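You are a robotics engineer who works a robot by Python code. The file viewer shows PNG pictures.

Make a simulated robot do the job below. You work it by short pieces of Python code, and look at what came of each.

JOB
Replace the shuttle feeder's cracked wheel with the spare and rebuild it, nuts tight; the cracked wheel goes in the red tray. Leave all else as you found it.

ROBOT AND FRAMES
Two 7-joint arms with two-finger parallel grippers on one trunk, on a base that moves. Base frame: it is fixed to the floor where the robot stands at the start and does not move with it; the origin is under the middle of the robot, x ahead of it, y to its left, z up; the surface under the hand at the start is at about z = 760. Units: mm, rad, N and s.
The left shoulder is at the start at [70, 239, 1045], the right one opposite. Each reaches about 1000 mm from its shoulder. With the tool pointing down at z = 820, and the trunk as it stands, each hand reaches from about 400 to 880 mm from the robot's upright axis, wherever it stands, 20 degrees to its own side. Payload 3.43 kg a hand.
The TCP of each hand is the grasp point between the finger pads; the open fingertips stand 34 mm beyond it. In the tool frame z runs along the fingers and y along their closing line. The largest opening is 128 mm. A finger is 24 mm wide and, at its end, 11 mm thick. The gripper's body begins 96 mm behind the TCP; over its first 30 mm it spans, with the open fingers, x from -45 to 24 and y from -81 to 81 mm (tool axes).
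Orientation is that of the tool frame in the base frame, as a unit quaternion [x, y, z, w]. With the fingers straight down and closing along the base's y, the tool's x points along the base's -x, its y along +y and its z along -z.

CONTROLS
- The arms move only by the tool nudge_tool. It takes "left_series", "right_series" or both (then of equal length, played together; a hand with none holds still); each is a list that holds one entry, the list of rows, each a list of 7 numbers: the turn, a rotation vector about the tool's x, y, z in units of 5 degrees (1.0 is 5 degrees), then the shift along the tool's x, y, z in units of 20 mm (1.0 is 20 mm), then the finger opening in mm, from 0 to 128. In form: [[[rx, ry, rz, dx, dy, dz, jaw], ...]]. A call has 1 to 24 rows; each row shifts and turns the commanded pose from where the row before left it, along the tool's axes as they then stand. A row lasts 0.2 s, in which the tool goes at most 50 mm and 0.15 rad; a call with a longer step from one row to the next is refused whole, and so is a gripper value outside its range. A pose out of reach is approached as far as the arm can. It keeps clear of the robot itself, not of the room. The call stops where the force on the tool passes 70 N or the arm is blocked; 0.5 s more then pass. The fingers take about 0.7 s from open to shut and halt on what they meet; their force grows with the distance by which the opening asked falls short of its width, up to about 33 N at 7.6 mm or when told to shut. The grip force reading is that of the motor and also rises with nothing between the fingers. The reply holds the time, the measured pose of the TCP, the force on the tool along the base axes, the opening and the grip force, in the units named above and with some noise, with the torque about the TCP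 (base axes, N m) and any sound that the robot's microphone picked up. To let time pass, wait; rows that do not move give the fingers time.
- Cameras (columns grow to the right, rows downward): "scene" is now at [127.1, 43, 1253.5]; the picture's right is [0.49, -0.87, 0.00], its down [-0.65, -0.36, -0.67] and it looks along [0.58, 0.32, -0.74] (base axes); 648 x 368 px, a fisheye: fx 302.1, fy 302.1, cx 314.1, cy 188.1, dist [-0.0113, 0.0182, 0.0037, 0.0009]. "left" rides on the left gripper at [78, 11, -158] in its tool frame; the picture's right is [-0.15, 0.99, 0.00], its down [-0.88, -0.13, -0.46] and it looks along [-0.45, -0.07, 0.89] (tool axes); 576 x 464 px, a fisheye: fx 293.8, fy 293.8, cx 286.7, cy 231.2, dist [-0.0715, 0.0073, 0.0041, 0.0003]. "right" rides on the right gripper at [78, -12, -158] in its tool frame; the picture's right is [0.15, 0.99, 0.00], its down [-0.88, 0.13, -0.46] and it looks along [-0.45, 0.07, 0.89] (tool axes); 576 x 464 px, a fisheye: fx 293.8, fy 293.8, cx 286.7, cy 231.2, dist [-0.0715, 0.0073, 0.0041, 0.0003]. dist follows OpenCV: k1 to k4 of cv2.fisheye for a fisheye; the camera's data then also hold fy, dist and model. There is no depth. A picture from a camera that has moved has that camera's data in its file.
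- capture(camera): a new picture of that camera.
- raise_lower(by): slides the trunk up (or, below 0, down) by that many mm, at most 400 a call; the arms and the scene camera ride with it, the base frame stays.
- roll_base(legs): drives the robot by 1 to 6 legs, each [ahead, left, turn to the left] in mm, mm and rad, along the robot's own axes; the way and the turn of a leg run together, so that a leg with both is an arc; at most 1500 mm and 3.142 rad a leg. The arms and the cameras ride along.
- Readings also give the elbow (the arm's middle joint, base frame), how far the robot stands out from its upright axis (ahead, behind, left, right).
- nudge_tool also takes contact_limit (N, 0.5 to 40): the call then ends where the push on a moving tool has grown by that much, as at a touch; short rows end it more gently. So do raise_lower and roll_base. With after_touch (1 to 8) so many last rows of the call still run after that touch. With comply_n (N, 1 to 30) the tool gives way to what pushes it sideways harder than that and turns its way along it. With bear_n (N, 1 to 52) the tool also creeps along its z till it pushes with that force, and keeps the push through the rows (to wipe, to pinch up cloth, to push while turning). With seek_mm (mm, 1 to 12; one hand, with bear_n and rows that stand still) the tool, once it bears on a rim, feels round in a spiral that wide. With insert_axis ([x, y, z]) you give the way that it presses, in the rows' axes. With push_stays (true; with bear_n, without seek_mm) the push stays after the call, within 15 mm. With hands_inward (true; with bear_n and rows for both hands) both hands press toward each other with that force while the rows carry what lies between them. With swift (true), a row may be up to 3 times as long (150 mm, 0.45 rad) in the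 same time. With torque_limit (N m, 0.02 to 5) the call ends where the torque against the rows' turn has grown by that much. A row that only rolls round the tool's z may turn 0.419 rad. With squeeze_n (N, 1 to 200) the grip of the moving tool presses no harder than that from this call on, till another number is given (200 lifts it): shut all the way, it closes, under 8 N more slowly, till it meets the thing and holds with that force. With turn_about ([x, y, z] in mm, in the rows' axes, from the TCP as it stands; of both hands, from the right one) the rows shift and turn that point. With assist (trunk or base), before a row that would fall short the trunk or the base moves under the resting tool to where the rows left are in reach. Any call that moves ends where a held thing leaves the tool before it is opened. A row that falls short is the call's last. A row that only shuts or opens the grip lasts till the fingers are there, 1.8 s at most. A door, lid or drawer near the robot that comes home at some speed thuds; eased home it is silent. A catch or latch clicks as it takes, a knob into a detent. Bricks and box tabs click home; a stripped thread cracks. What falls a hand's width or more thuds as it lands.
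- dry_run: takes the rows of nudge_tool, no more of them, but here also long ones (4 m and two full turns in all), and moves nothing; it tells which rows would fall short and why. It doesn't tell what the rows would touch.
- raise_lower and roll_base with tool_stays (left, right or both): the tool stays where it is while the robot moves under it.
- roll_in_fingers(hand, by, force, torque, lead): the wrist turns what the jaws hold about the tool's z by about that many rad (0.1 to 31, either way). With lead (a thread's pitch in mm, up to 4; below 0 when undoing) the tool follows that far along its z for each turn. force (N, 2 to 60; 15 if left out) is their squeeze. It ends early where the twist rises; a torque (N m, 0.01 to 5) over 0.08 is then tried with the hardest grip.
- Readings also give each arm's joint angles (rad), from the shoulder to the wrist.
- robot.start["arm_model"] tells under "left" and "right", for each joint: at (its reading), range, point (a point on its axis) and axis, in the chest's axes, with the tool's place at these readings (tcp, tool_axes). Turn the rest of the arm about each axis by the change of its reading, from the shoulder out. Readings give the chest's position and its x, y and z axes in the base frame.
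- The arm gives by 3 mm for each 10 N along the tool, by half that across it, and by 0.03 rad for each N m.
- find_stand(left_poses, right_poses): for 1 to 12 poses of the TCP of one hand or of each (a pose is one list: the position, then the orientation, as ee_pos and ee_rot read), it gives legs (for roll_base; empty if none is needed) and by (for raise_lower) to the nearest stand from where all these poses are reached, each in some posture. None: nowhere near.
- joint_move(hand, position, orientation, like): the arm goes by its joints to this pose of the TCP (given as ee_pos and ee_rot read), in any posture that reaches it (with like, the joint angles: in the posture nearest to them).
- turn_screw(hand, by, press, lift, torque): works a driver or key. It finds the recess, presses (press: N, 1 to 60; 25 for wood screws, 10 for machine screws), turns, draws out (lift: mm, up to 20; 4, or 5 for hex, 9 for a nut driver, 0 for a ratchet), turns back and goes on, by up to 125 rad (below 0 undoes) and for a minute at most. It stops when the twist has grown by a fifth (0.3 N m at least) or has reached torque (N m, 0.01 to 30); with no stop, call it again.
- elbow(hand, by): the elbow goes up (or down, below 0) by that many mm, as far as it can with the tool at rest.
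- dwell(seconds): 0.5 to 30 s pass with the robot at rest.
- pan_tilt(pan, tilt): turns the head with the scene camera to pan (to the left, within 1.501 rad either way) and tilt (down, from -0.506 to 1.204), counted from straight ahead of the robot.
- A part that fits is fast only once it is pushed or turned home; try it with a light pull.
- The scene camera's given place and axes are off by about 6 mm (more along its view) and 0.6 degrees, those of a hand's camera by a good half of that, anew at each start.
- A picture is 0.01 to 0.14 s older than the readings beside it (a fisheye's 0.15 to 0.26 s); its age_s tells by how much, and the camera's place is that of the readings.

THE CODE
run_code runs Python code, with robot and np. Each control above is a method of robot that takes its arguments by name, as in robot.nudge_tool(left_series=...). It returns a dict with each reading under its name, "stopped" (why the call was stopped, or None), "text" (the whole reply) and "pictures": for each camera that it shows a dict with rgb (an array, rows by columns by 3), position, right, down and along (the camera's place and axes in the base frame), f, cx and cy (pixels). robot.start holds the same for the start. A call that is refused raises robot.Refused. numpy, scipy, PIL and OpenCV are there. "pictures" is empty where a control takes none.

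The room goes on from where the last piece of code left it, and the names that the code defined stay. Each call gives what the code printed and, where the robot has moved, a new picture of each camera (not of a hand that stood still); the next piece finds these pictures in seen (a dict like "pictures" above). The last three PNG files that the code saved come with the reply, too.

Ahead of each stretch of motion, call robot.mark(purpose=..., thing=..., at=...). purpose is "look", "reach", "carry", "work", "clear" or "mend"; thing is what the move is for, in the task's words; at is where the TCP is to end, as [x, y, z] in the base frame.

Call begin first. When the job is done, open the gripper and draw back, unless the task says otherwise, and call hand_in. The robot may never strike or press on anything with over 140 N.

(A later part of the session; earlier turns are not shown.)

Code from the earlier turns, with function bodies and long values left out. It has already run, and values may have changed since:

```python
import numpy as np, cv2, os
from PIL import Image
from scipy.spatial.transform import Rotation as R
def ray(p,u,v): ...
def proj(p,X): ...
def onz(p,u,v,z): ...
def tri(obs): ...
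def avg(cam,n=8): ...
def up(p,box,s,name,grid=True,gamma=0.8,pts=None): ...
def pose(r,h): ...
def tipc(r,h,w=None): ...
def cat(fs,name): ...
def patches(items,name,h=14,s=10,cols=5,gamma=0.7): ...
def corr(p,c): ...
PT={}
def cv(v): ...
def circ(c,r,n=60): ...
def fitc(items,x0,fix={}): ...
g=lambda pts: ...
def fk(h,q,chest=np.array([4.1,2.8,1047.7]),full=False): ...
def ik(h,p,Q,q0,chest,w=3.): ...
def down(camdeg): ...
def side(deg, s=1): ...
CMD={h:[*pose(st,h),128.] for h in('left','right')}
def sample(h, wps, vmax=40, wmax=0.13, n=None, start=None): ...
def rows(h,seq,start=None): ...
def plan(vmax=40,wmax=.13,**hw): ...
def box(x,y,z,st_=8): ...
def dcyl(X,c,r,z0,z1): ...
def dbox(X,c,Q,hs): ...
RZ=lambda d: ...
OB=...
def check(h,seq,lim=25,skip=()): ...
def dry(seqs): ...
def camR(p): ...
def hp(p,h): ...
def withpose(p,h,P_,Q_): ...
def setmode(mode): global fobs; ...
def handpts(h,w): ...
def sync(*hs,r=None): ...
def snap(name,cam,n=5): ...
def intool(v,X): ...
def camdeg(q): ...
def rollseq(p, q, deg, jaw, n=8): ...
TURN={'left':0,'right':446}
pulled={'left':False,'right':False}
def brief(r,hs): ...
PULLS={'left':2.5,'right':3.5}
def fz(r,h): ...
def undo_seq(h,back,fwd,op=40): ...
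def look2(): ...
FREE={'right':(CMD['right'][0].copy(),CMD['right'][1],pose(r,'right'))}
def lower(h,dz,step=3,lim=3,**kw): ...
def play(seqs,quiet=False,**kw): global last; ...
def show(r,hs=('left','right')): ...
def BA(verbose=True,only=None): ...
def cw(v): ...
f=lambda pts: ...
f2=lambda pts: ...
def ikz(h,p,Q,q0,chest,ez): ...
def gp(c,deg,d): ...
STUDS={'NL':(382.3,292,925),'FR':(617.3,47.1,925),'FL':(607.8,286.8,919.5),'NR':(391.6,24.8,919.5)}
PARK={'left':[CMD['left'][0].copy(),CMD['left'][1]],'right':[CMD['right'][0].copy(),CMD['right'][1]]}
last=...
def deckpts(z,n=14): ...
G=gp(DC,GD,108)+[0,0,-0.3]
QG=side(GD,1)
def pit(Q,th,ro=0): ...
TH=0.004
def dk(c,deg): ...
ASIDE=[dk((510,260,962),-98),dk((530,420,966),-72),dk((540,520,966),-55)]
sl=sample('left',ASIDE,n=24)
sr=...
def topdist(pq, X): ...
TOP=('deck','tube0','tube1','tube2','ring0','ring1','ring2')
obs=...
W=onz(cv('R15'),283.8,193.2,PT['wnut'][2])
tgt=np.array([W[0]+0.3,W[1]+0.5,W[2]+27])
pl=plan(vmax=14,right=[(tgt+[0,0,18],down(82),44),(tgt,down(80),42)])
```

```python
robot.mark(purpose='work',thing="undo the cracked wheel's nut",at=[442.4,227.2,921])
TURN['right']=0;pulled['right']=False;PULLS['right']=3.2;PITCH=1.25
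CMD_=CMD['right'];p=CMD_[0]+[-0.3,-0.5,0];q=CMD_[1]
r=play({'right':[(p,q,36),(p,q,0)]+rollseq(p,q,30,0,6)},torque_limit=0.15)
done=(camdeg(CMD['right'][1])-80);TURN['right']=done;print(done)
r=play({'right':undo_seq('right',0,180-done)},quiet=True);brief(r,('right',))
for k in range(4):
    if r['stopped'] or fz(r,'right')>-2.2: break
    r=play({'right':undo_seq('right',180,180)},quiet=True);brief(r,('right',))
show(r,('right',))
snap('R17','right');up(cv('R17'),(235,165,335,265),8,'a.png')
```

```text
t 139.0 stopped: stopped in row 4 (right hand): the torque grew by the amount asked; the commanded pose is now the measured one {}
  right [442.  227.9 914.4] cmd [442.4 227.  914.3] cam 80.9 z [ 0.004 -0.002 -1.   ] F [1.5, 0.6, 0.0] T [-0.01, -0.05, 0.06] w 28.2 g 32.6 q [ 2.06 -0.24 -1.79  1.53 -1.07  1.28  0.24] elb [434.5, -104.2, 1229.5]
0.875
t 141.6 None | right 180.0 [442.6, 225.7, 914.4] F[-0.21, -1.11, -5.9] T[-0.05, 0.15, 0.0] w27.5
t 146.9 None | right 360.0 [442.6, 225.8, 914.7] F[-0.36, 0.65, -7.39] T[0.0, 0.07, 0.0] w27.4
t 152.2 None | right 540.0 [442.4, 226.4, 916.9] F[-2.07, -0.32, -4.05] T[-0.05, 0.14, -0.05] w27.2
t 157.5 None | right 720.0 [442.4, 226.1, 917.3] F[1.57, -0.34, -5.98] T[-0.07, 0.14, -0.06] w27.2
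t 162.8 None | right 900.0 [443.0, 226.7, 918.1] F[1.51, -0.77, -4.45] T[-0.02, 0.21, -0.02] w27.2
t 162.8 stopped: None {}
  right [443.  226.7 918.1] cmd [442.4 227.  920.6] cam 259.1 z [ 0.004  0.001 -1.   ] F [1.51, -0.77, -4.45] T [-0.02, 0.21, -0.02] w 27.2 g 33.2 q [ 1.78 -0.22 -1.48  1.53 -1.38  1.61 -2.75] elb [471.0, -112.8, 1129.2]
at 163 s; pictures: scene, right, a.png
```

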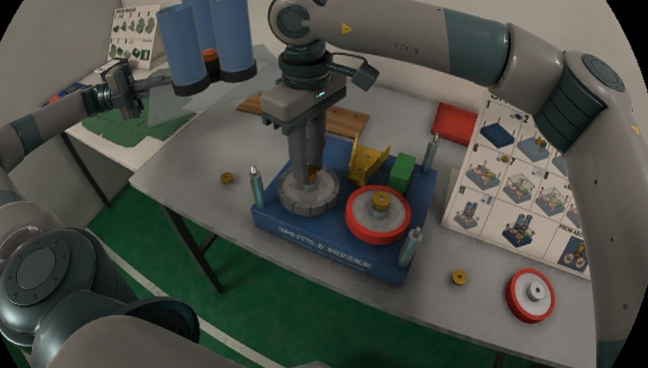

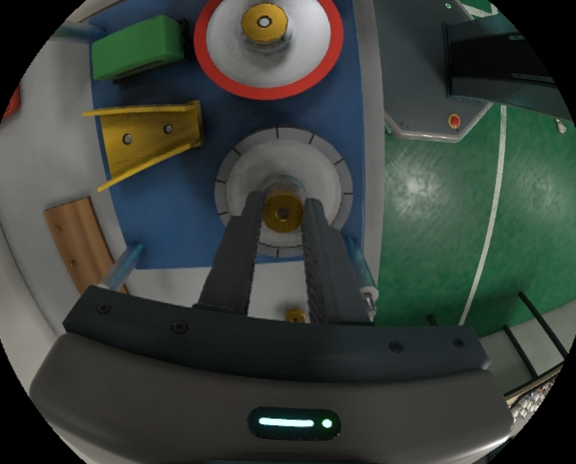

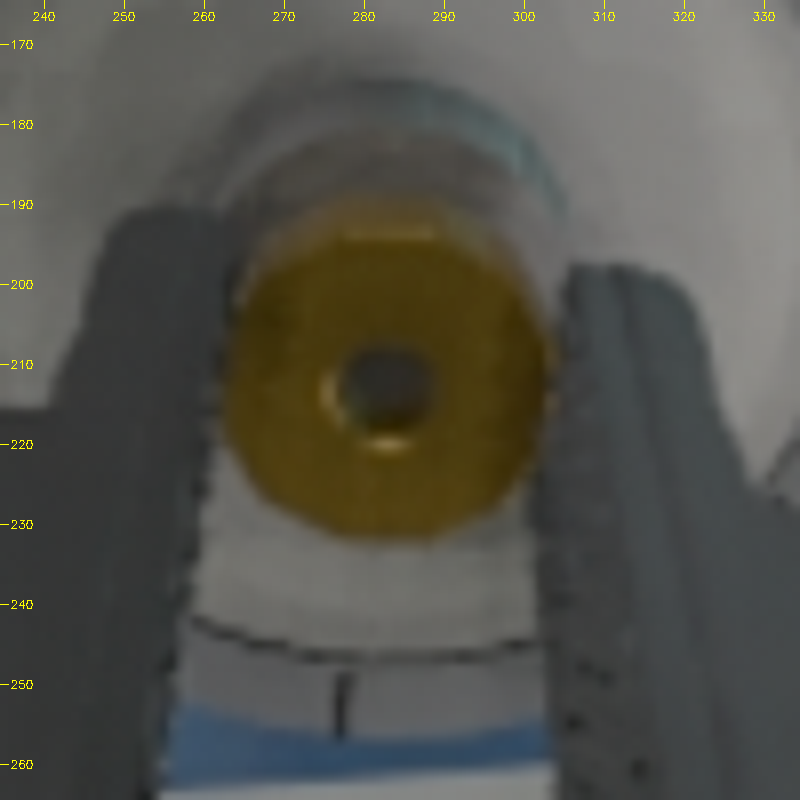

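```python
for k in range(6):
    r=play({'right':undo_seq('right',180,180)},quiet=True);brief(r,('right',))
    if r['stopped'] or fz(r,'right')>-2.2: break
show(r,('right',))
FREE['wheel']=(CMD['right'][0].copy(),CMD['right'][1],pose(r,'right'))
snap('R17','right');up(cv('R17'),(235,165,335,265),8,'a.png')
```

```text
t 168.1 None | right 1080.0 [442.9, 226.4, 918.5] F[1.59, -0.37, -3.8] T[-0.08, 0.11, -0.03] w27.2
t 173.4 None | right 1260.0 [442.9, 226.0, 918.7] F[0.82, -0.35, -6.43] T[0.06, 0.19, -0.02] w27.2
t 179.5 None | right 1440.0 [440.8, 226.6, 922.6] F[0.86, -0.6, -1.03] T[-0.05, -0.09, 0.01] w27.2
t 179.5 stopped: None {}
  right [440.8 226.6 922.6] cmd [442.4 227.  922.5] cam 259.1 z [ 0.01  -0.002 -1.   ] F [0.86, -0.6, -1.03] T [-0.05, -0.09, 0.01] w 27.2 g 33.1 q [ 1.78 -0.22 -1.48  1.54 -1.38  1.62 -2.75] elb [469.4, -111.7, 1132.3]
at 180 s; pictures: scene, right, a.png
```

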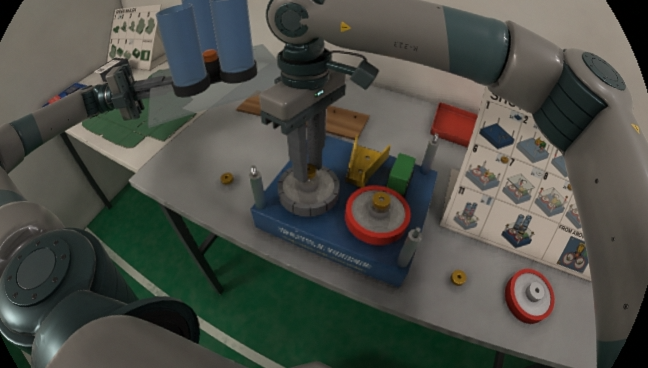

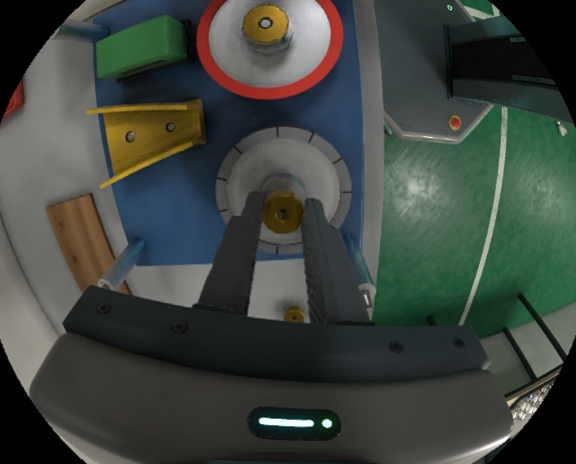

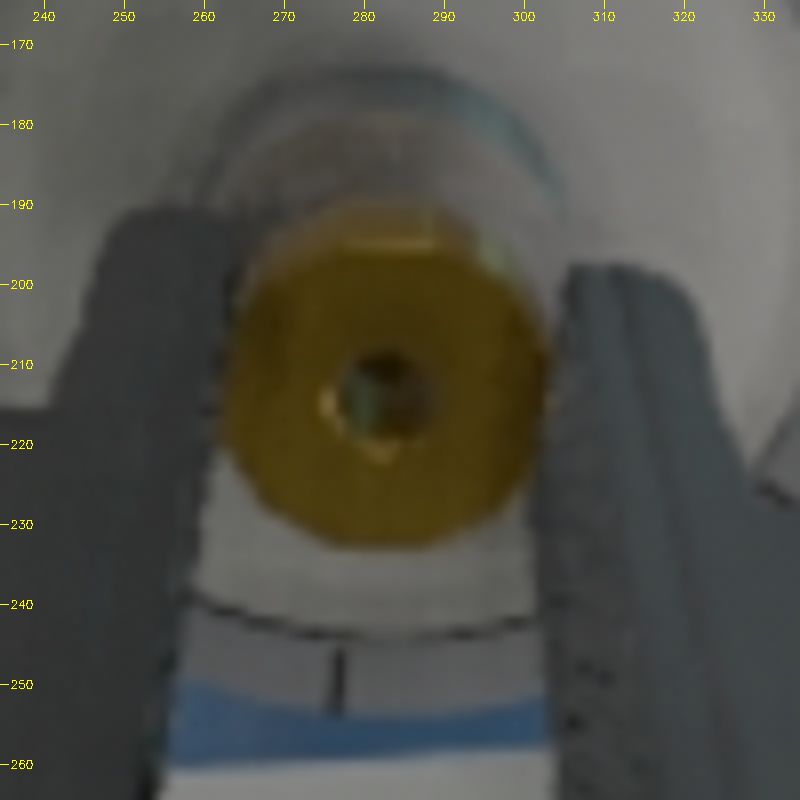

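```python
LA=tuple(CMD['left'])
def vs_top(seq,la=None): return min(round(topdist(la or LA,b[0]+b[1].apply(np.vstack(list(handpts('right',b[2] or 30).values()))))) for b in seq)
print('chute corners',[onz(cv('R17'),u,v,875).round() for u,v in[(100,187),(200,146),(87,112),(200,101)]])
OB['chute']=lambda X:dbox(X,np.array([555,165,850]),RZ(2),np.array([55,42,32]))
OB['wheel2']=lambda X:np.minimum(dcyl(X,(447,94),55,838,863),dcyl(X,(447,94),18.5,838,888))
OB['batt']=lambda X:dbox(X,np.array([562,88,845]),RZ(2),np.array([40,20,25]))
p,q,_=CMD['right']
robot.mark(purpose='carry',thing="the wheel's nut",at=[545,262,864])
r=play({'right':[(p+[0,0,dz],q,0) for dz in(5,11,17)]},contact_limit=8)
assert not r['stopped']
QP=down(259)
sq=sample('right',[((505,248,938),QP,0),((542,261,905),QP,0),((545,262,876),QP,0)],vmax=30)
check('right',sq,skip=TOP);print(vs_top(sq+[(np.array([545,262,864.]),QP,44)]))
check('right',[(np.array([545,262,864.]),QP,44)],skip=TOP)
```

```text
chute corners [array([601., 201., 875.]), array([499., 179., 875.]), array([602., 132., 875.]), array([496., 146., 875.])]
t 180.8 stopped: None {}
  right [441.5 226.6 939.3] cmd [442.4 227.  939.5] cam 259.1 z [ 0.007  0.001 -1.   ] F [0.0, 0.6, 0.2] T [0.0, 0.01, -0.04] w 27.2 g 32.8 q [ 1.8  -0.22 -1.46  1.52 -1.36  1.64 -2.76] elb [470.8, -112.6, 1141.0]
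right 7 rows; near: {('fing', 'wheel'): (14.4, 0), ('fing', 'base'): (19.0, 6)}
23
right 1 rows; near: {('fing', 'base'): (7.0, 0), ('fing', 'studFL'): (20.2, 0), ('fing', 'wheel'): (14.5, 0)}
at 181 s; pictures: scene, right
```

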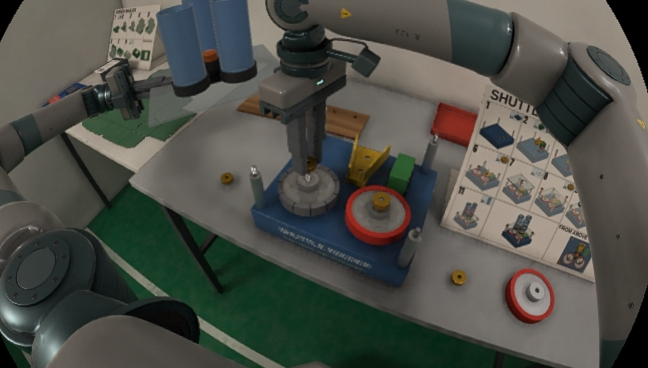

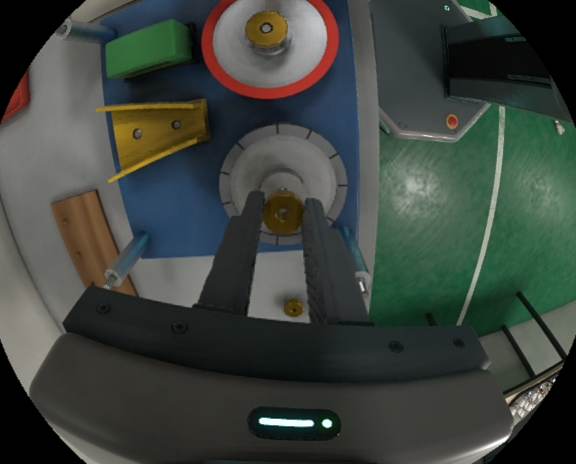

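```python
snap('R18','right')
QP=down(248)
sq=sample('right',[((505,243,938),down(252),0),((542,253,905),QP,0),((545,254,874),QP,0)],vmax=30)
check('right',sq+[(np.array([545,254,864.]),QP,44)],skip=TOP);print(vs_top(sq+[(np.array([545,254,864.]),QP,44)]));dry({'right':sq})
r=play({'right':sq})
r=lower('right',16,2)
PARK['wheel']=[CMD['right'][0].copy(),CMD['right'][1]]
snap('R19','right');snap('S19','scene')
up(cv('R19'),(300,130,480,300),6,'a.png',gamma=.7);up(cv('S19'),(270,150,350,225),12,'b.png',gamma=.7)
```

```text
right 8 rows; near: {('fing', 'wheel'): (14.4, 7), ('fing', 'base'): (7.0, 7), ('fing', 'chute'): (20.5, 7)}
34
every row is in reach
t 182.6 stopped: None {}
  right [543.7 250.7 874.8] cmd [545. 254. 874.] cam 247.6 z [ 0.006 -0.001 -1.   ] F [1.2, -0.1, -0.5] T [0.0, 0.03, -0.04] w 27.2 g 32.6 q [ 1.7  -0.3  -1.56  1.16 -1.45  1.59 -2.87] elb [466.7, -83.7, 1097.9]
t 184.6 stopped: stopped in row 8 (right hand): the force on the tool changed by as much as was asked; the commanded pose now l {}
  right [544.3 251.  866. ] cmd [545. 254. 866.] cam 247.6 z [ 0.006 -0.001 -1.   ] F [0.5, -0.8, 0.0] T [-0.03, 0.02, 0.0] w 27.2 g 33.2 q [ 1.69 -0.3  -1.57  1.15 -1.46  1.58 -2.87] elb [467.7, -82.9, 1091.9]
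at 185 s; pictures: scene, right, a.png, b.png
```

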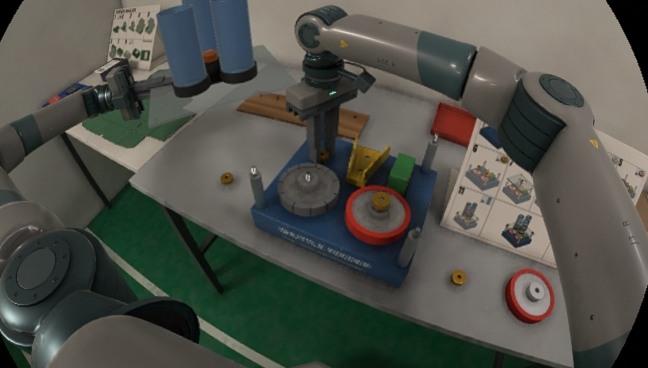

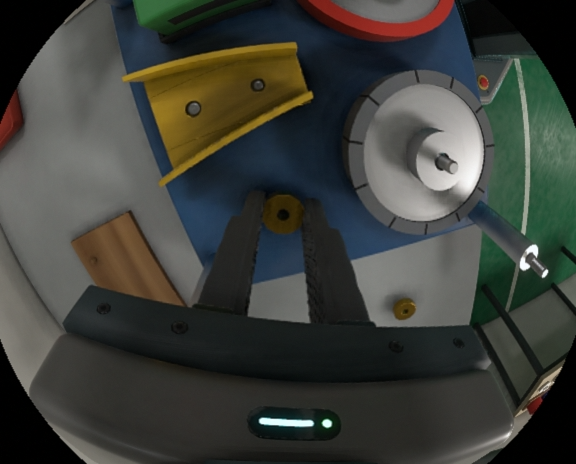

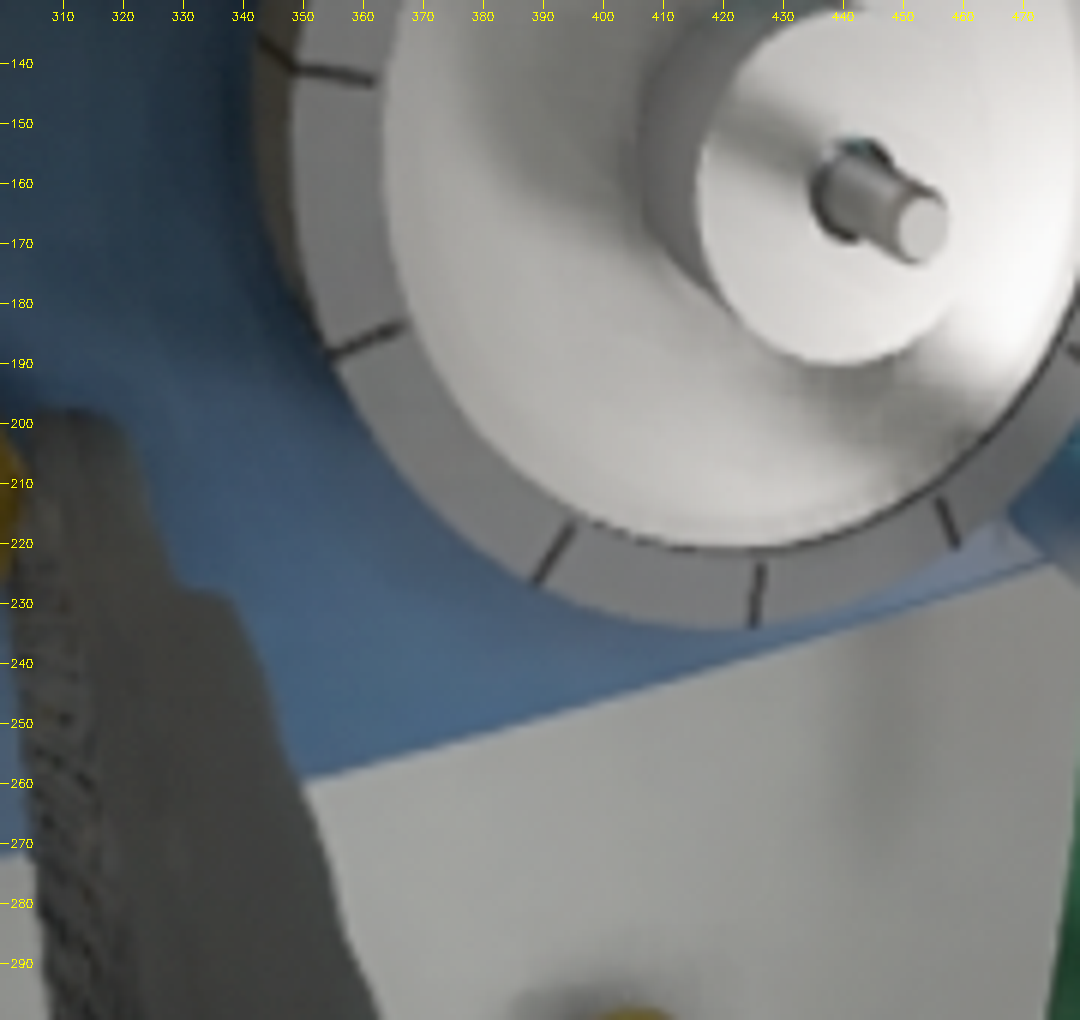

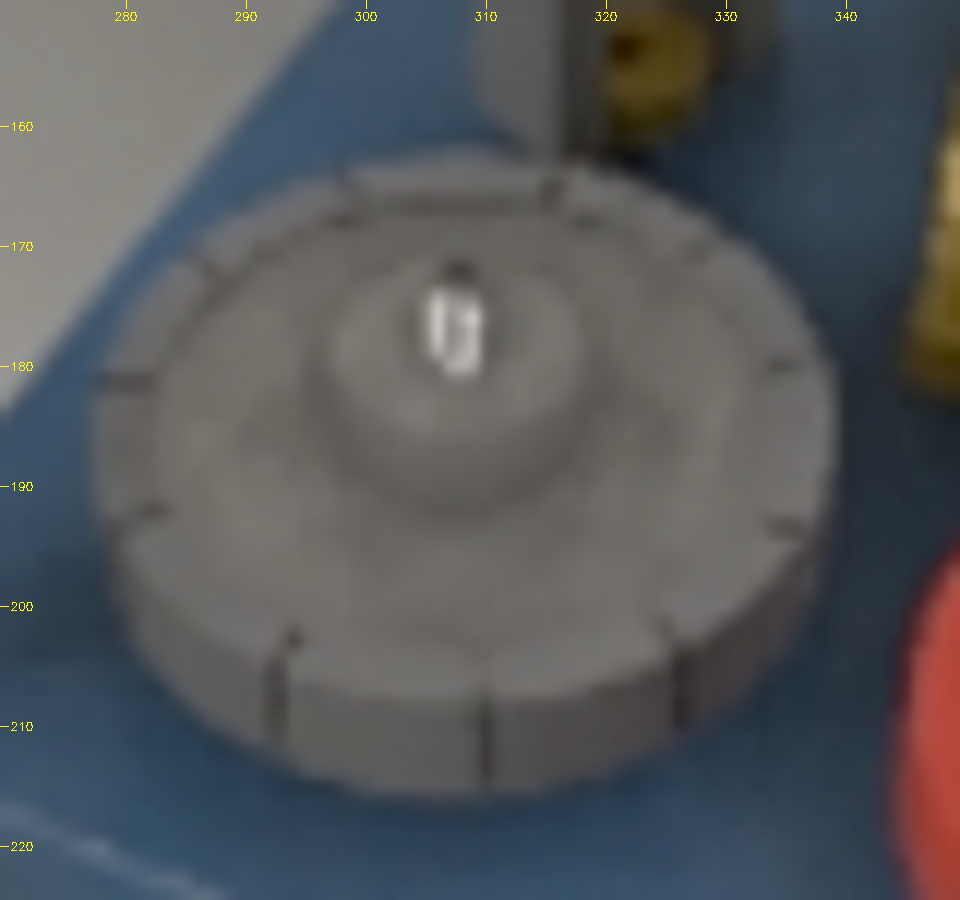

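```python
print('axle',onz(cv('R19'),453.6,166.8,887),'hole',[onz(cv('R19'),441.3,161.2,z).round(1) for z in(870,872.5,875)])
f=lambda pts:[(300+x/6-.5,130+y/6-.5) for x,y in pts]
print(fitc([(cv('R19'),f([(697,190),(730,80),(725,300),(835,367),(930,335),(800,20)])),(cv('S19'),[(270+x/12-.5,150+y/12-.5) for x,y in[(330,350),(455,440),(580,350),(380,420),(540,410)]])],[442,227,872,18]))
PARK['wheel']=[pose(last,'right')[0].copy(),down(248)]
sync('right');p,q,_=CMD['right']
HUB=np.array([442.5,226.9,895.5])
robot.mark(purpose='reach',thing='the cracked wheel',at=HUB.tolist())
s0=[(p,q,44)]
sq=s0+sample('right',[(p+[0,0,28],down(245),46),((500,240,935),down(222),54),((446,228,930),down(203),54),(HUB+[0,0,14],down(200),54)],vmax=30,start=[p,q,44])
check('right',sq,skip=TOP);print(vs_top(sq))
r=play({'right':sq})
snap('R20','right')
up(cv('R20'),(225,145,345,265),7,'a.png',pts=np.vstack([circ([442.5,226.9,872.5],18.3,30),[442.5,226.9,887]]))
```

```text
axle [442.60379333 224.86907836 887.        ] hole [array([441.6, 226.4, 870. ]), array([442.9, 225.6, 872.5]), array([444.2, 224.7, 875. ])]
(array([442.6, 227. , 872.2,  17.9]), np.float64(1.5))
right 11 rows; near: {('fing', 'base'): (8.8, 0), ('fing', 'wheel'): (7.2, 10), ('fing', 'chute'): (11.5, 3)}
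37
t 187.8 stopped: None {}
  right [443.6 228.3 909.4] cmd [442.5 226.9 909.5] cam 199.9 z [ 0.004  0.003 -1.   ] F [-0.3, 0.4, -0.2] T [0.01, -0.01, -0.01] w 53.8 g 0.1 q [ 1.8  -0.22 -1.54  1.54 -1.35  1.55 -1.73] elb [470.0, -112.7, 1137.8]
at 188 s; pictures: scene, right, a.png
```

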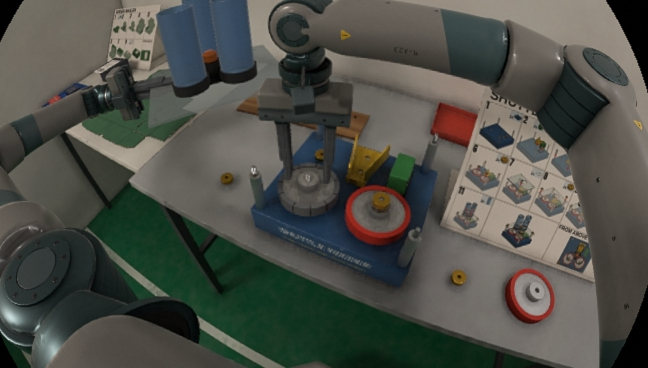

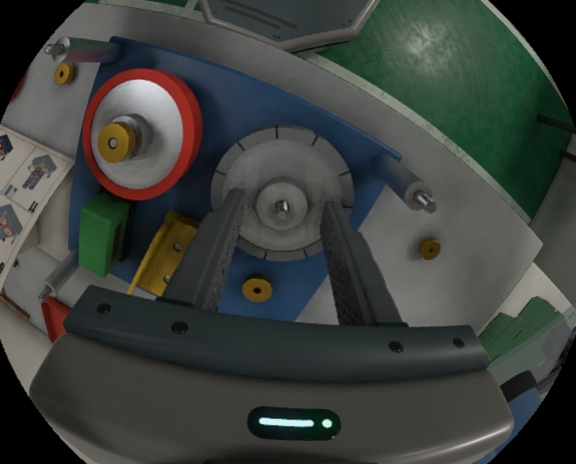

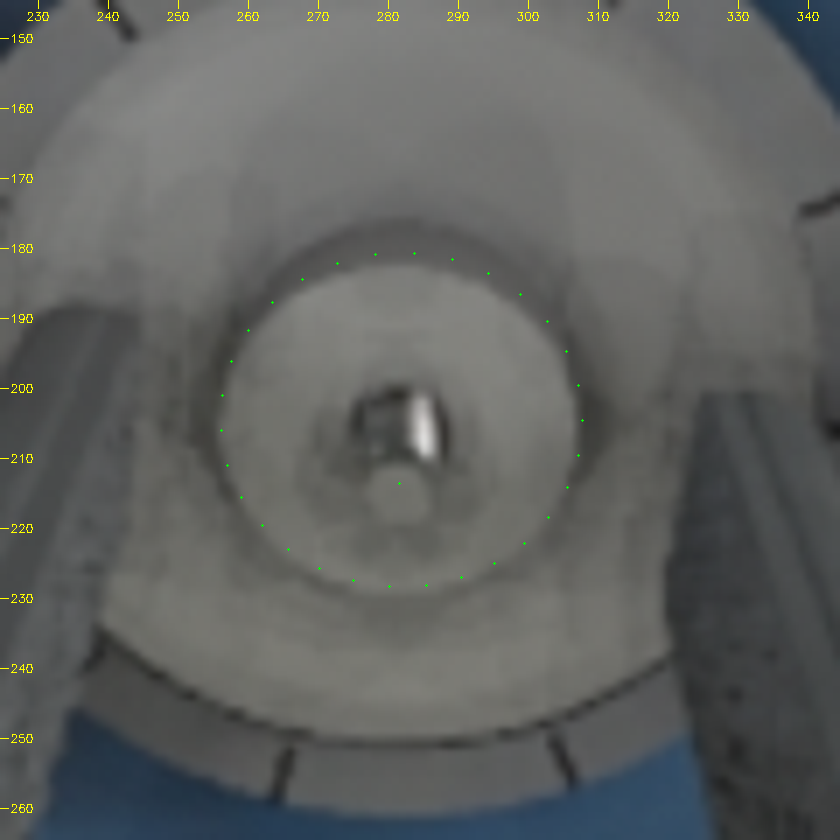

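```python
p=HUB+[0,-0.7,0];q=down(200)
r=play({'right':sample('right',[(p,q,52)],vmax=5)},contact_limit=5)
r=play({'right':[(CMD['right'][0],q,0)]*3})
WG=(CMD['right'][0].copy(),q,pose(r,'right'))
snap('R21','right')
robot.mark(purpose='carry',thing='the cracked wheel',at=[900,-5,826])
p=CMD['right'][0]
r=play({'right':[(p+[0,0,dz],q,0) for dz in(4,10,18,28,38,48,58,58)]},contact_limit=12)
snap('R22','right');snap('S22','scene')
up(cv('R4'),(430,45,560,200),7,'a.png');up(cv('S22'),(270,110,350,225),9,'b.png',gamma=.7)
up(cv('S15'),(420,70,648,290),5,'c.png')
```

```text
t 189.1 stopped: None {}
  right [442.8 227.4 896.8] cmd [442.5 226.2 895.5] cam 200.0 z [ 0.002  0.002 -1.   ] F [-0.3, 0.0, -0.1] T [0.03, -0.01, -0.01] w 52.8 g 0.0 q [ 1.78 -0.22 -1.56  1.54 -1.37  1.54 -1.73] elb [470.3, -114.2, 1131.3]
t 190.1 stopped: None {}
  right [442.7 227.2 896.5] cmd [442.5 226.2 895.5] cam 200.0 z [ 0.002  0.    -1.   ] F [0.76, -0.73, 0.56] T [-0.03, -0.06, -0.04] w 33.7 g 32.7 q [ 1.78 -0.22 -1.56  1.54 -1.37  1.54 -1.73] elb [470.3, -114.2, 1131.3]
t 193.1 stopped: None {}
  right [443.3 230.3 953.3] cmd [442.5 226.2 953.5] cam 200.0 z [ 0.002  0.    -1.   ] F [0.5, 0.9, -3.2] T [-0.01, -0.02, 0.0] w 33.7 g 32.7 q [ 1.86 -0.22 -1.48  1.5  -1.3   1.61 -1.75] elb [461.7, -113.0, 1162.3]
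at 193 s; pictures: scene, right, a.png, b.png, c.png
```

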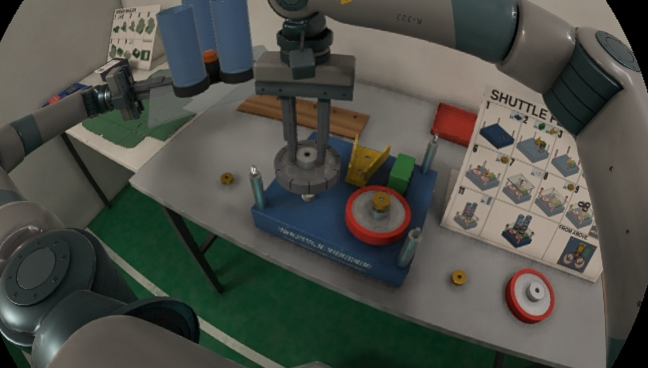

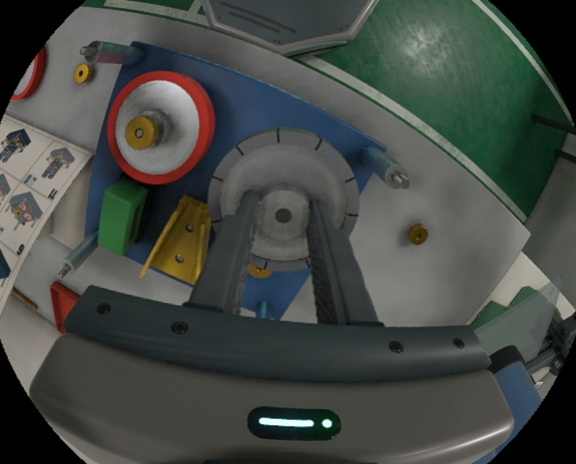

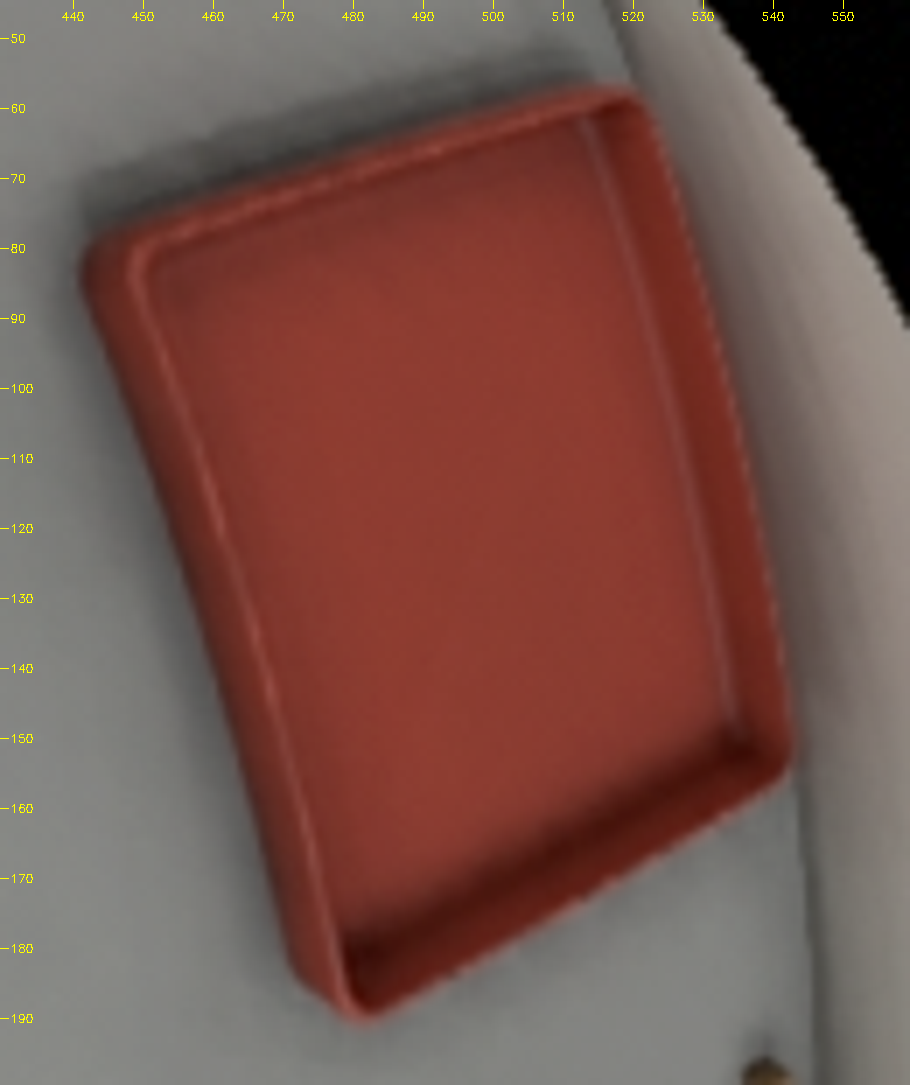

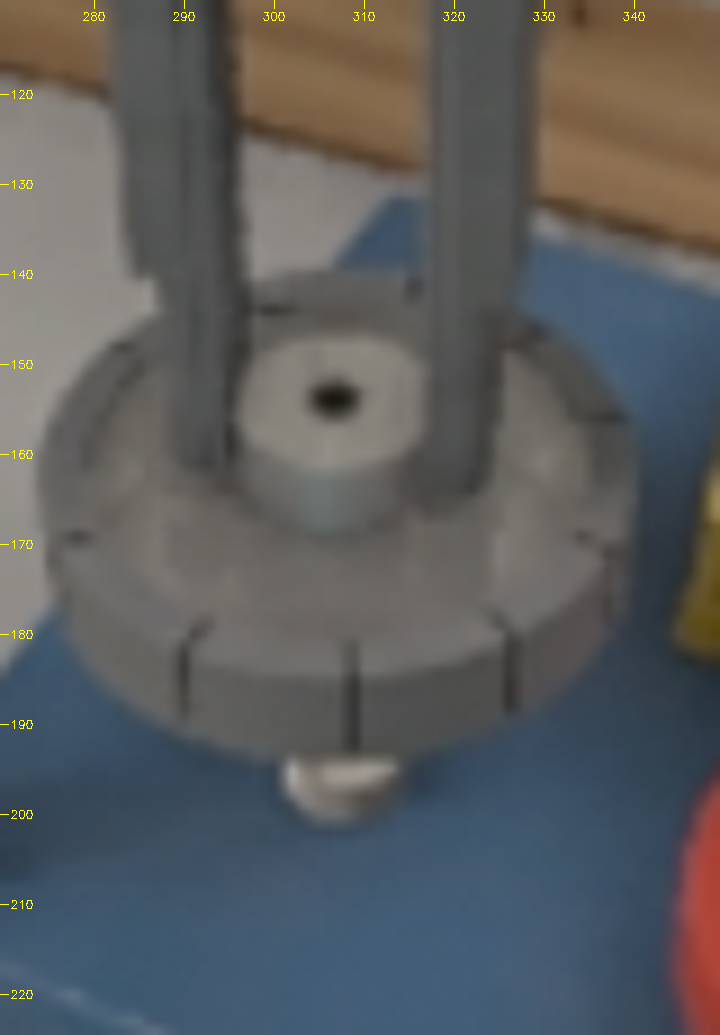

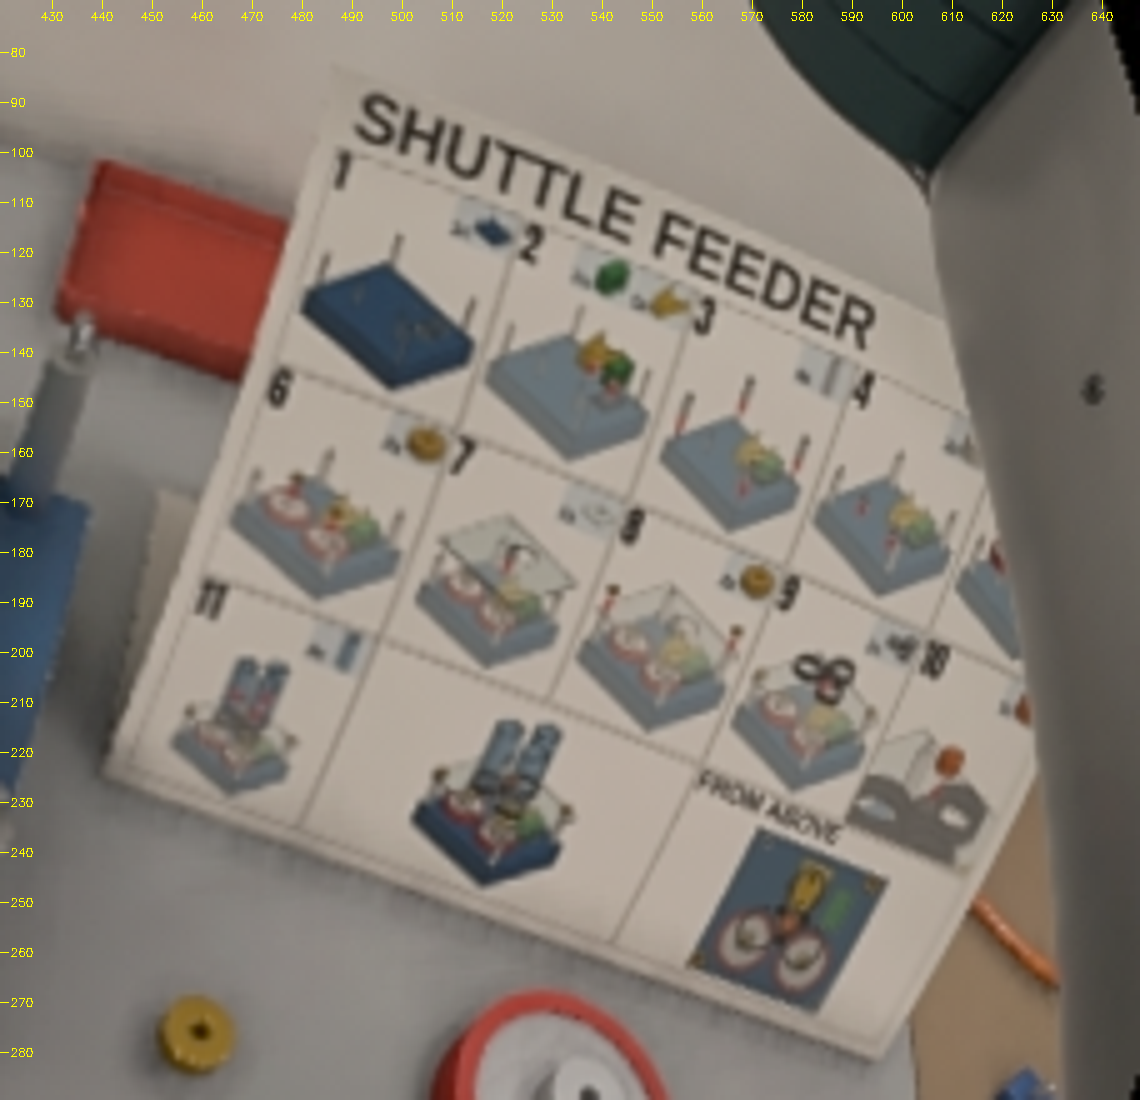

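```python
print('tray NL',tri([(cv('R4'),449,80),(cv('S15'),431,129.5),(cv('L2'),520,276.5),(cv('R0'),254,266)]))
print('tray FL',tri([(cv('R4'),521,58),(cv('S15'),439,101.5),(cv('L2'),560,267)]))
print([onz(cv('R4'),u,v,785).round() for u,v in[(449,80),(521,58),(543,154),(480.5,190)]])
print('wall foot',[onz(cv('R4'),u,v,761).round() for u,v in[(518,50),(543,160),(546,200)]],[onz(cv('S0'),u,v,761).round() for u,v in[(265,63),(420,98)]])
print('sheetTL',tri([(cv('S15'),485.5,82),(cv('L10'),333,11),(cv('L9'),325,87),(cv('R0'),84,274)]))
print('sheet top right',[ (lambda S,d:(S['position']+d*(1025-S['position'][2])/d[2]).round())(cv('S15'),ray(cv('S15'),u,v)) for u,v in[(485.5,82),(608,133)]])
def segd(a,b,f): return f(np.array([a+(b-a)*t for t in np.linspace(0,1,25)])).min()
qr=np.array(last['right_joint angles'])
for bx,by,bz in[(140,0,150),(170,0,220),(170,60,200),(140,80,200),(200,0,250)]:
    c2=np.array([3.5+bx,1.8+by,1046+bz])
    for cam in (150,180):
        q,e,mg=ik('right',np.array([905,-10,823.]),down(cam),qr,c2);pts=fk('right',q,c2,True)[2]
        print(bx,by,bz,cam,q.round(2),e.round(1),mg.round(2),pts[3].round(),'forearm-sheet axis dist',round(segd(pts[3],pts[5],OB['sheet'])),round(segd(pts[1],pts[3],OB['sheet'])))
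```

```text
tray NL (array([852.4,  66.4, 767.8]), [[-4.4, -0.5], [0.1, 1.2], [0.8, 0.7], [-0.4, 4.1]])
tray FL (array([1013.7,   71.8,  776.8]), [[-0.8, -1.1], [0.4, 0.7], [0.8, 0.5]])
[array([849.,  67., 785.]), array([1006.,   71.,  785.]), array([1012.,  -88.,  785.]), array([854., -93., 785.])]
wall foot [array([1031.,   81.,  761.]), array([1037., -114.,  761.]), array([1041., -198.,  761.])] [array([1003.,  739.,  761.]), array([1032.,  137.,  761.])]
sheetTL (array([ 692.3,  -21.6, 1026.6]), [[3.1, 0.8], [1.2, 0.0], [0.6, 0.5], [10.4, 0.5]])
sheet top right [array([ 694.,  -16., 1025.]), array([ 712., -303., 1025.])]
140 0 150 150 [ 1.41 -0.02 -1.66  0.67 -1.6   1.39 -1.92] 0.0 0.38 [ 631. -199. 1120.] forearm-sheet axis dist 70 101
140 0 150 180 [ 1.41 -0.02 -1.67  0.67 -1.6   1.39 -2.44] 0.0 0.38 [ 631. -199. 1121.] forearm-sheet axis dist 70 101
170 0 220 150 [ 1.3   0.02 -1.67  0.79 -1.69  1.32 -1.83] 0.0 0.43 [ 653. -218. 1147.] forearm-sheet axis dist 94 116
170 0 220 180 [ 1.31  0.02 -1.68  0.79 -1.68  1.31 -2.35] 0.0 0.43 [ 654. -218. 1149.] forearm-sheet axis dist 95 118
170 60 200 150 [ 1.35  0.17 -1.69  0.95 -1.66  1.32 -1.81] 0.0 0.58 [ 656. -222. 1144.] forearm-sheet axis dist 92 113
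170 60 200 180 [ 1.35  0.17 -1.7   0.96 -1.65  1.32 -2.34] 0.0 0.58 [ 656. -222. 1146.] forearm-sheet axis dist 94 114
140 80 200 150 [ 1.34  0.13 -1.66  0.77 -1.65  1.33 -1.96] 0.0 0.53 [ 627. -183. 1142.] forearm-sheet axis dist 85 122
140 80 200 180 [ 1.34  0.13 -1.67  0.77 -1.63  1.32 -2.48] 0.0 0.52 [ 627. -183. 1144.] forearm-sheet axis dist 86 123
200 0 250 150 [ 1.26  0.08 -1.68  0.93 -1.74  1.29 -1.73] 0.0 0.48 [ 678. -240. 1159.] forearm-sheet axis dist 108 123
200 0 250 180 [ 1.27  0.08 -1.7   0.93 -1.73  1.28 -2.25] 0.0 0.48 [ 679. -240. 1162.] forearm-sheet axis dist 111 125
at 193 s; pictures: none, as the robot has not moved
```

```python
def floor(v,z=0,x=(-400,800),y=(-800,800),s=2.):
    p=cv(v);xs=np.arange(x[1],x[0],-s);ys=np.arange(y[1],y[0],-s);X,Y=np.meshgrid(xs,ys,indexing='ij')
    uv=proj(p,np.stack([X.ravel(),Y.ravel(),np.full(X.size,z)],1)).reshape(*X.shape,2).astype(np.float32)
    im=cv2.remap((255*(p['rgb']/255.)**.7).astype(np.uint8),uv[...,0],uv[...,1],cv2.INTER_LINEAR)
    px=lambda a,b:(int((y[1]-b)/s),int((x[1]-a)/s))
    for c,col in(((0,0),(255,255,0)),((200,0),(0,255,255))): cv2.circle(im,px(*c),int(299/s),col,1)
    cv2.putText(im,v,(5,15),0,.5,(255,255,0));return im
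Image.fromarray(np.vstack([np.hstack([floor('R15'),floor('L1')]),np.hstack([floor('L0'),floor('S22')])])).save('a.png')
print(tri([(cv('R15'),108,167),(cv('L1'),130,216),(cv('L0'),88,90)]))
```

```text
(array([  33.1, -470.7,   22.4]), [[0.3, 0.2], [-0.8, -1.1], [-0.3, 1.0]])
at 193 s; pictures: a.png
```

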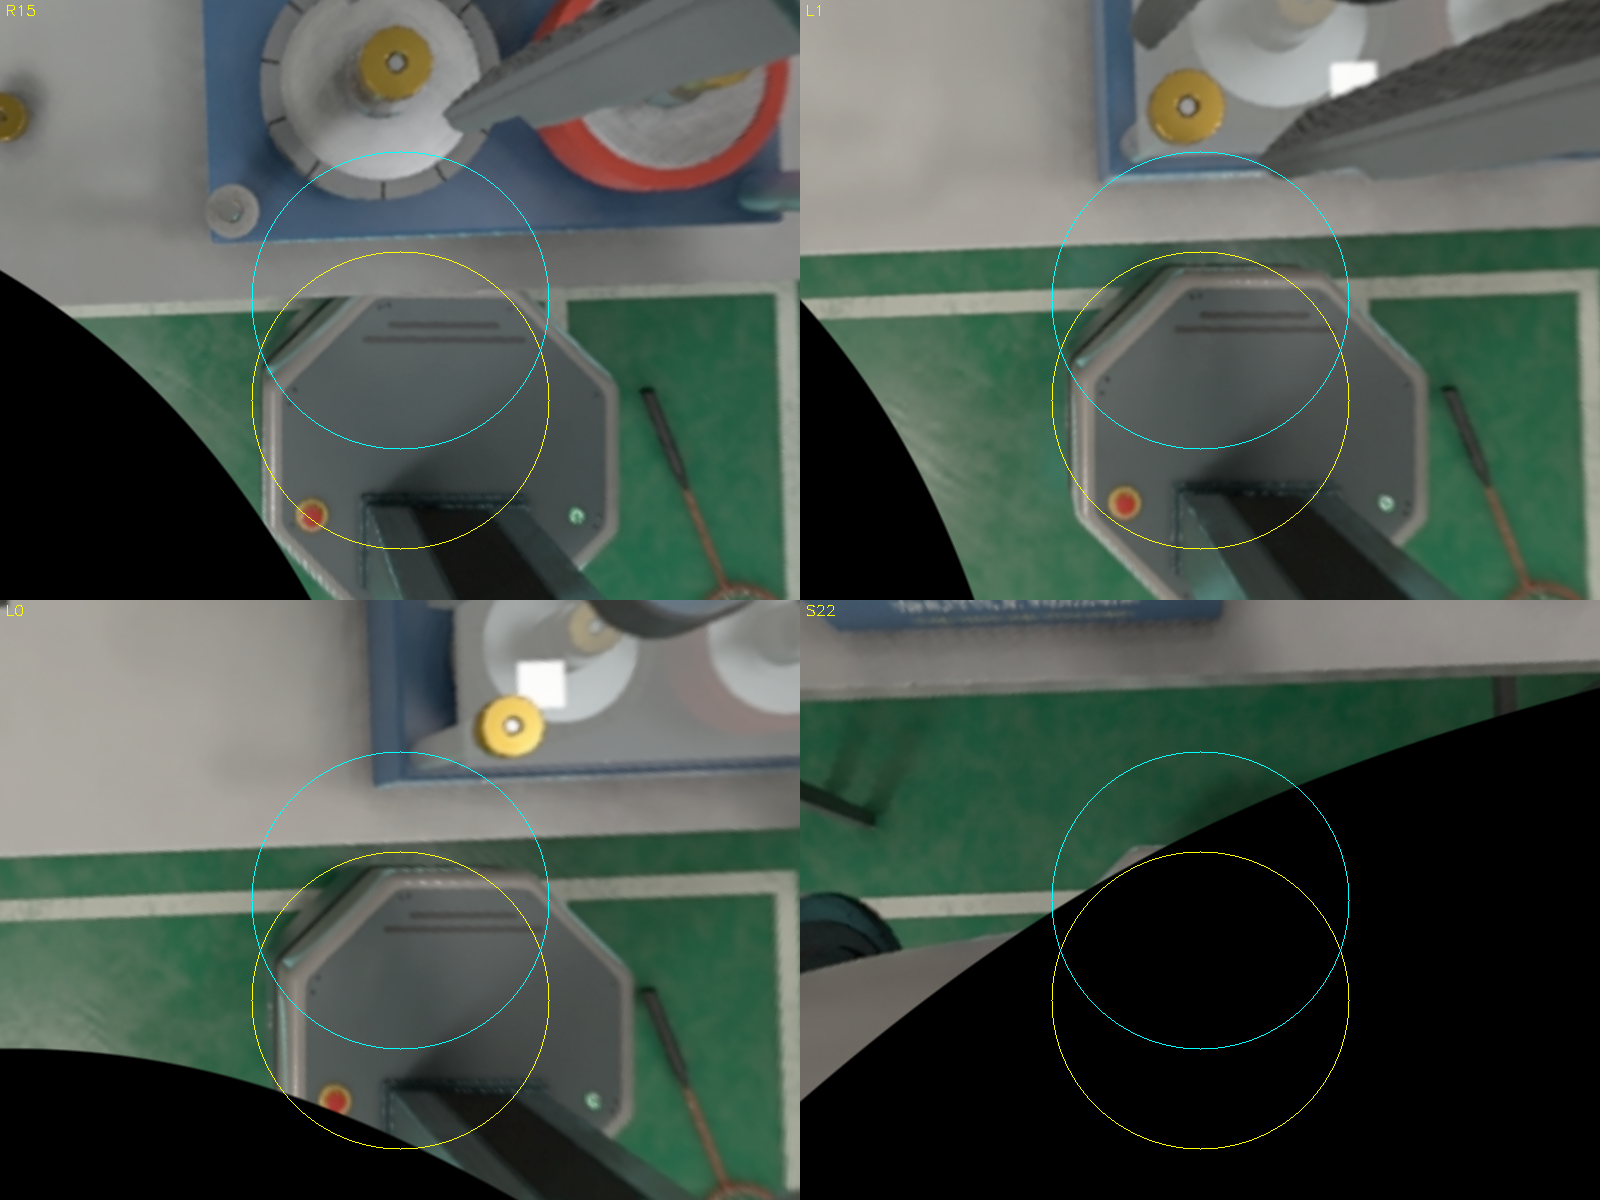

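```python
def body(r): print('base',r['robot x, y, heading'],'chest',r['chest position'],'travel',r['trunk travel left (down, up)'])
body(last);HOME=last
robot.mark(purpose='carry',thing='the cracked wheel',at=[922,-8,824])
r=robot.raise_lower(by=230);last=r;sync('left','right');show(r);body(r)
assert not r['stopped']
r=robot.roll_base(legs=[[200,0,0]]);last=r;sync('left','right');show(r);body(r)
```

```text
base [3.0, -2.3, 0.004] chest [3.7, 2.5, 1050.2] travel [-525.0, 415.0]
t 196.2 stopped: None {}
  left [ 478.9  609.3 1190.8] cmd [ 478.9  609.3 1190.8] cam 35.2 z [ 0.576 -0.818  0.002] F [-0.5, -0.9, -10.2] T [0.92, 0.64, 0.04] w 6.2 g 33.0 q [ 1.41  1.72 -1.68  1.42  0.15  1.28 -0.28] elb [39.2, 669.6, 1281.3]
  right [ 442.8  228.1 1181.7] cmd [ 442.8  228.1 1181.7] cam 200.0 z [ 0.  0. -1.] F [-0.1, -0.8, -2.1] T [-0.02, 0.0, 0.04] w 33.7 g 33.0 q [ 1.86 -0.22 -1.49  1.5  -1.29  1.6  -1.75] elb [463.9, -115.0, 1395.3]
base [3.0, -2.3, 0.004] chest [5.5, 5.4, 1278.5] travel [-755.0, 185.0]
t 198.4 stopped: None {}
  left [ 682.1  608.  1190.9] cmd [ 682.1  608.  1190.9] cam 34.8 z [ 0.571 -0.821  0.001] F [0.3, -1.0, -9.9] T [0.94, 0.65, -0.02] w 6.2 g 33.0 q [ 1.41  1.72 -1.68  1.42  0.15  1.28 -0.28] elb [242.6, 667.5, 1280.4]
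  right [ 646.2  227.3 1181.8] cmd [ 646.2  227.3 1181.8] cam 199.9 z [-0.002 -0.    -1.   ] F [0.9, 0.9, -3.2] T [-0.04, 0.03, -0.01] w 33.7 g 32.9 q [ 1.86 -0.22 -1.49  1.5  -1.29  1.6  -1.75] elb [663.6, -114.8, 1393.9]
base [200.6, 1.0, -0.005] chest [206.6, 4.1, 1280.3] travel [-756.0, 184.0]
at 198 s; pictures: scene, right, left
```

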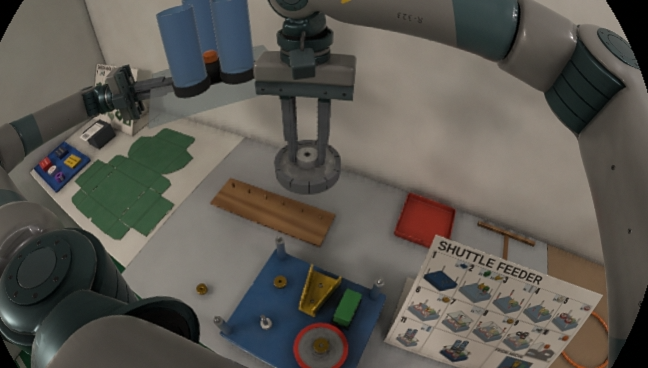

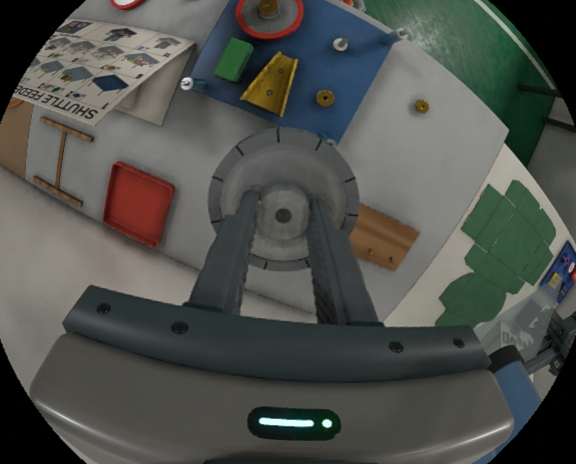

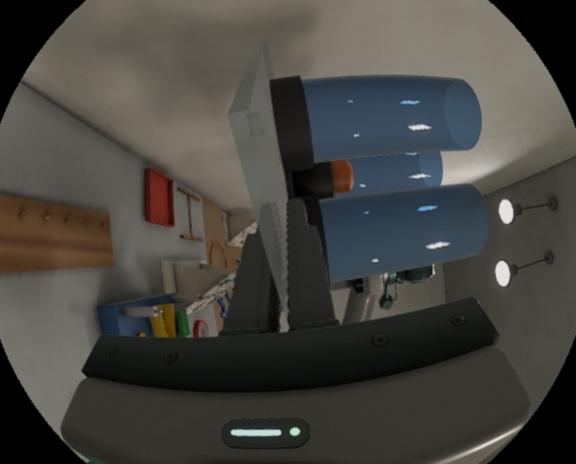

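```python
snap('R23','right');snap('S23','scene');snap('L23','left')
TR=np.array([[849,67,782],[1008,71,782],[1012,-88,782],[854,-93,782]],float)
up(cv('R23'),(90,145,200,260),7,'a1.png',pts=TR);up(cv('S23'),(380,175,480,265),8,'a2.png',pts=TR);cat(['a1.png','a2.png'],'a.png')
for v in('R23','S23'): print(v,[proj(cv(v),PT[n]).round(1) for n in('nutNL','nutFR','studFL','wnut')])
OB['sheet']=lambda X:dbox(X,np.array([626,-233,895]),RZ(2.3)*R.from_euler('y',29.5,degrees=True),np.array([4,214,153]))
OB['wall']=lambda X:1030-X[:,0]
sq=sample('right',[((800,110,1120),down(185),0),((905,5,1000),down(165),0),((922,-8,905),down(160),0)],vmax=40)
check('right',sq,60,skip=TOP);print(vs_top(sq,tuple(CMD['left'])))
dry({'right':sq+[(np.array([922,-8,z]),down(160),0) for z in(870,840,820)]})
r=play({'right':sq})
def armclear(r):
    e=np.array(r['right_elbow']);p,q=pose(r,'right');w=p+q.apply([0,0,-235]);print('elbow',e,'forearm axis to sheet',round(segd(e,w,OB['sheet'])))
armclear(r)
```

```text
R23 [array([408.4,  30. ]), array([183.5,  81.1]), array([333.2, 145.4]), array([348. ,  37.9])]
S23 [array([214.8, 318. ]), array([380.7, 278.6]), array([278.1, 237.2]), array([261.8, 316.4])]
right 15 rows; near: {('body', 'wall'): (58.9, 14)}
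116
every row is in reach
t 202.0 stopped: None {}
  right [919.7  -8.3 906.6] cmd [922.  -8. 905.] cam 159.7 z [ 0.001  0.004 -1.   ] F [-0.8, -0.2, -3.2] T [-0.03, -0.02, 0.03] w 33.7 g 32.7 q [ 1.44  0.12 -1.74  1.05 -1.59  1.34 -1.84] elb [698.1, -258.9, 1217.9]
elbow [ 698.1 -258.9 1217.9] forearm axis to sheet 178
at 202 s; pictures: scene, right, a.png
```

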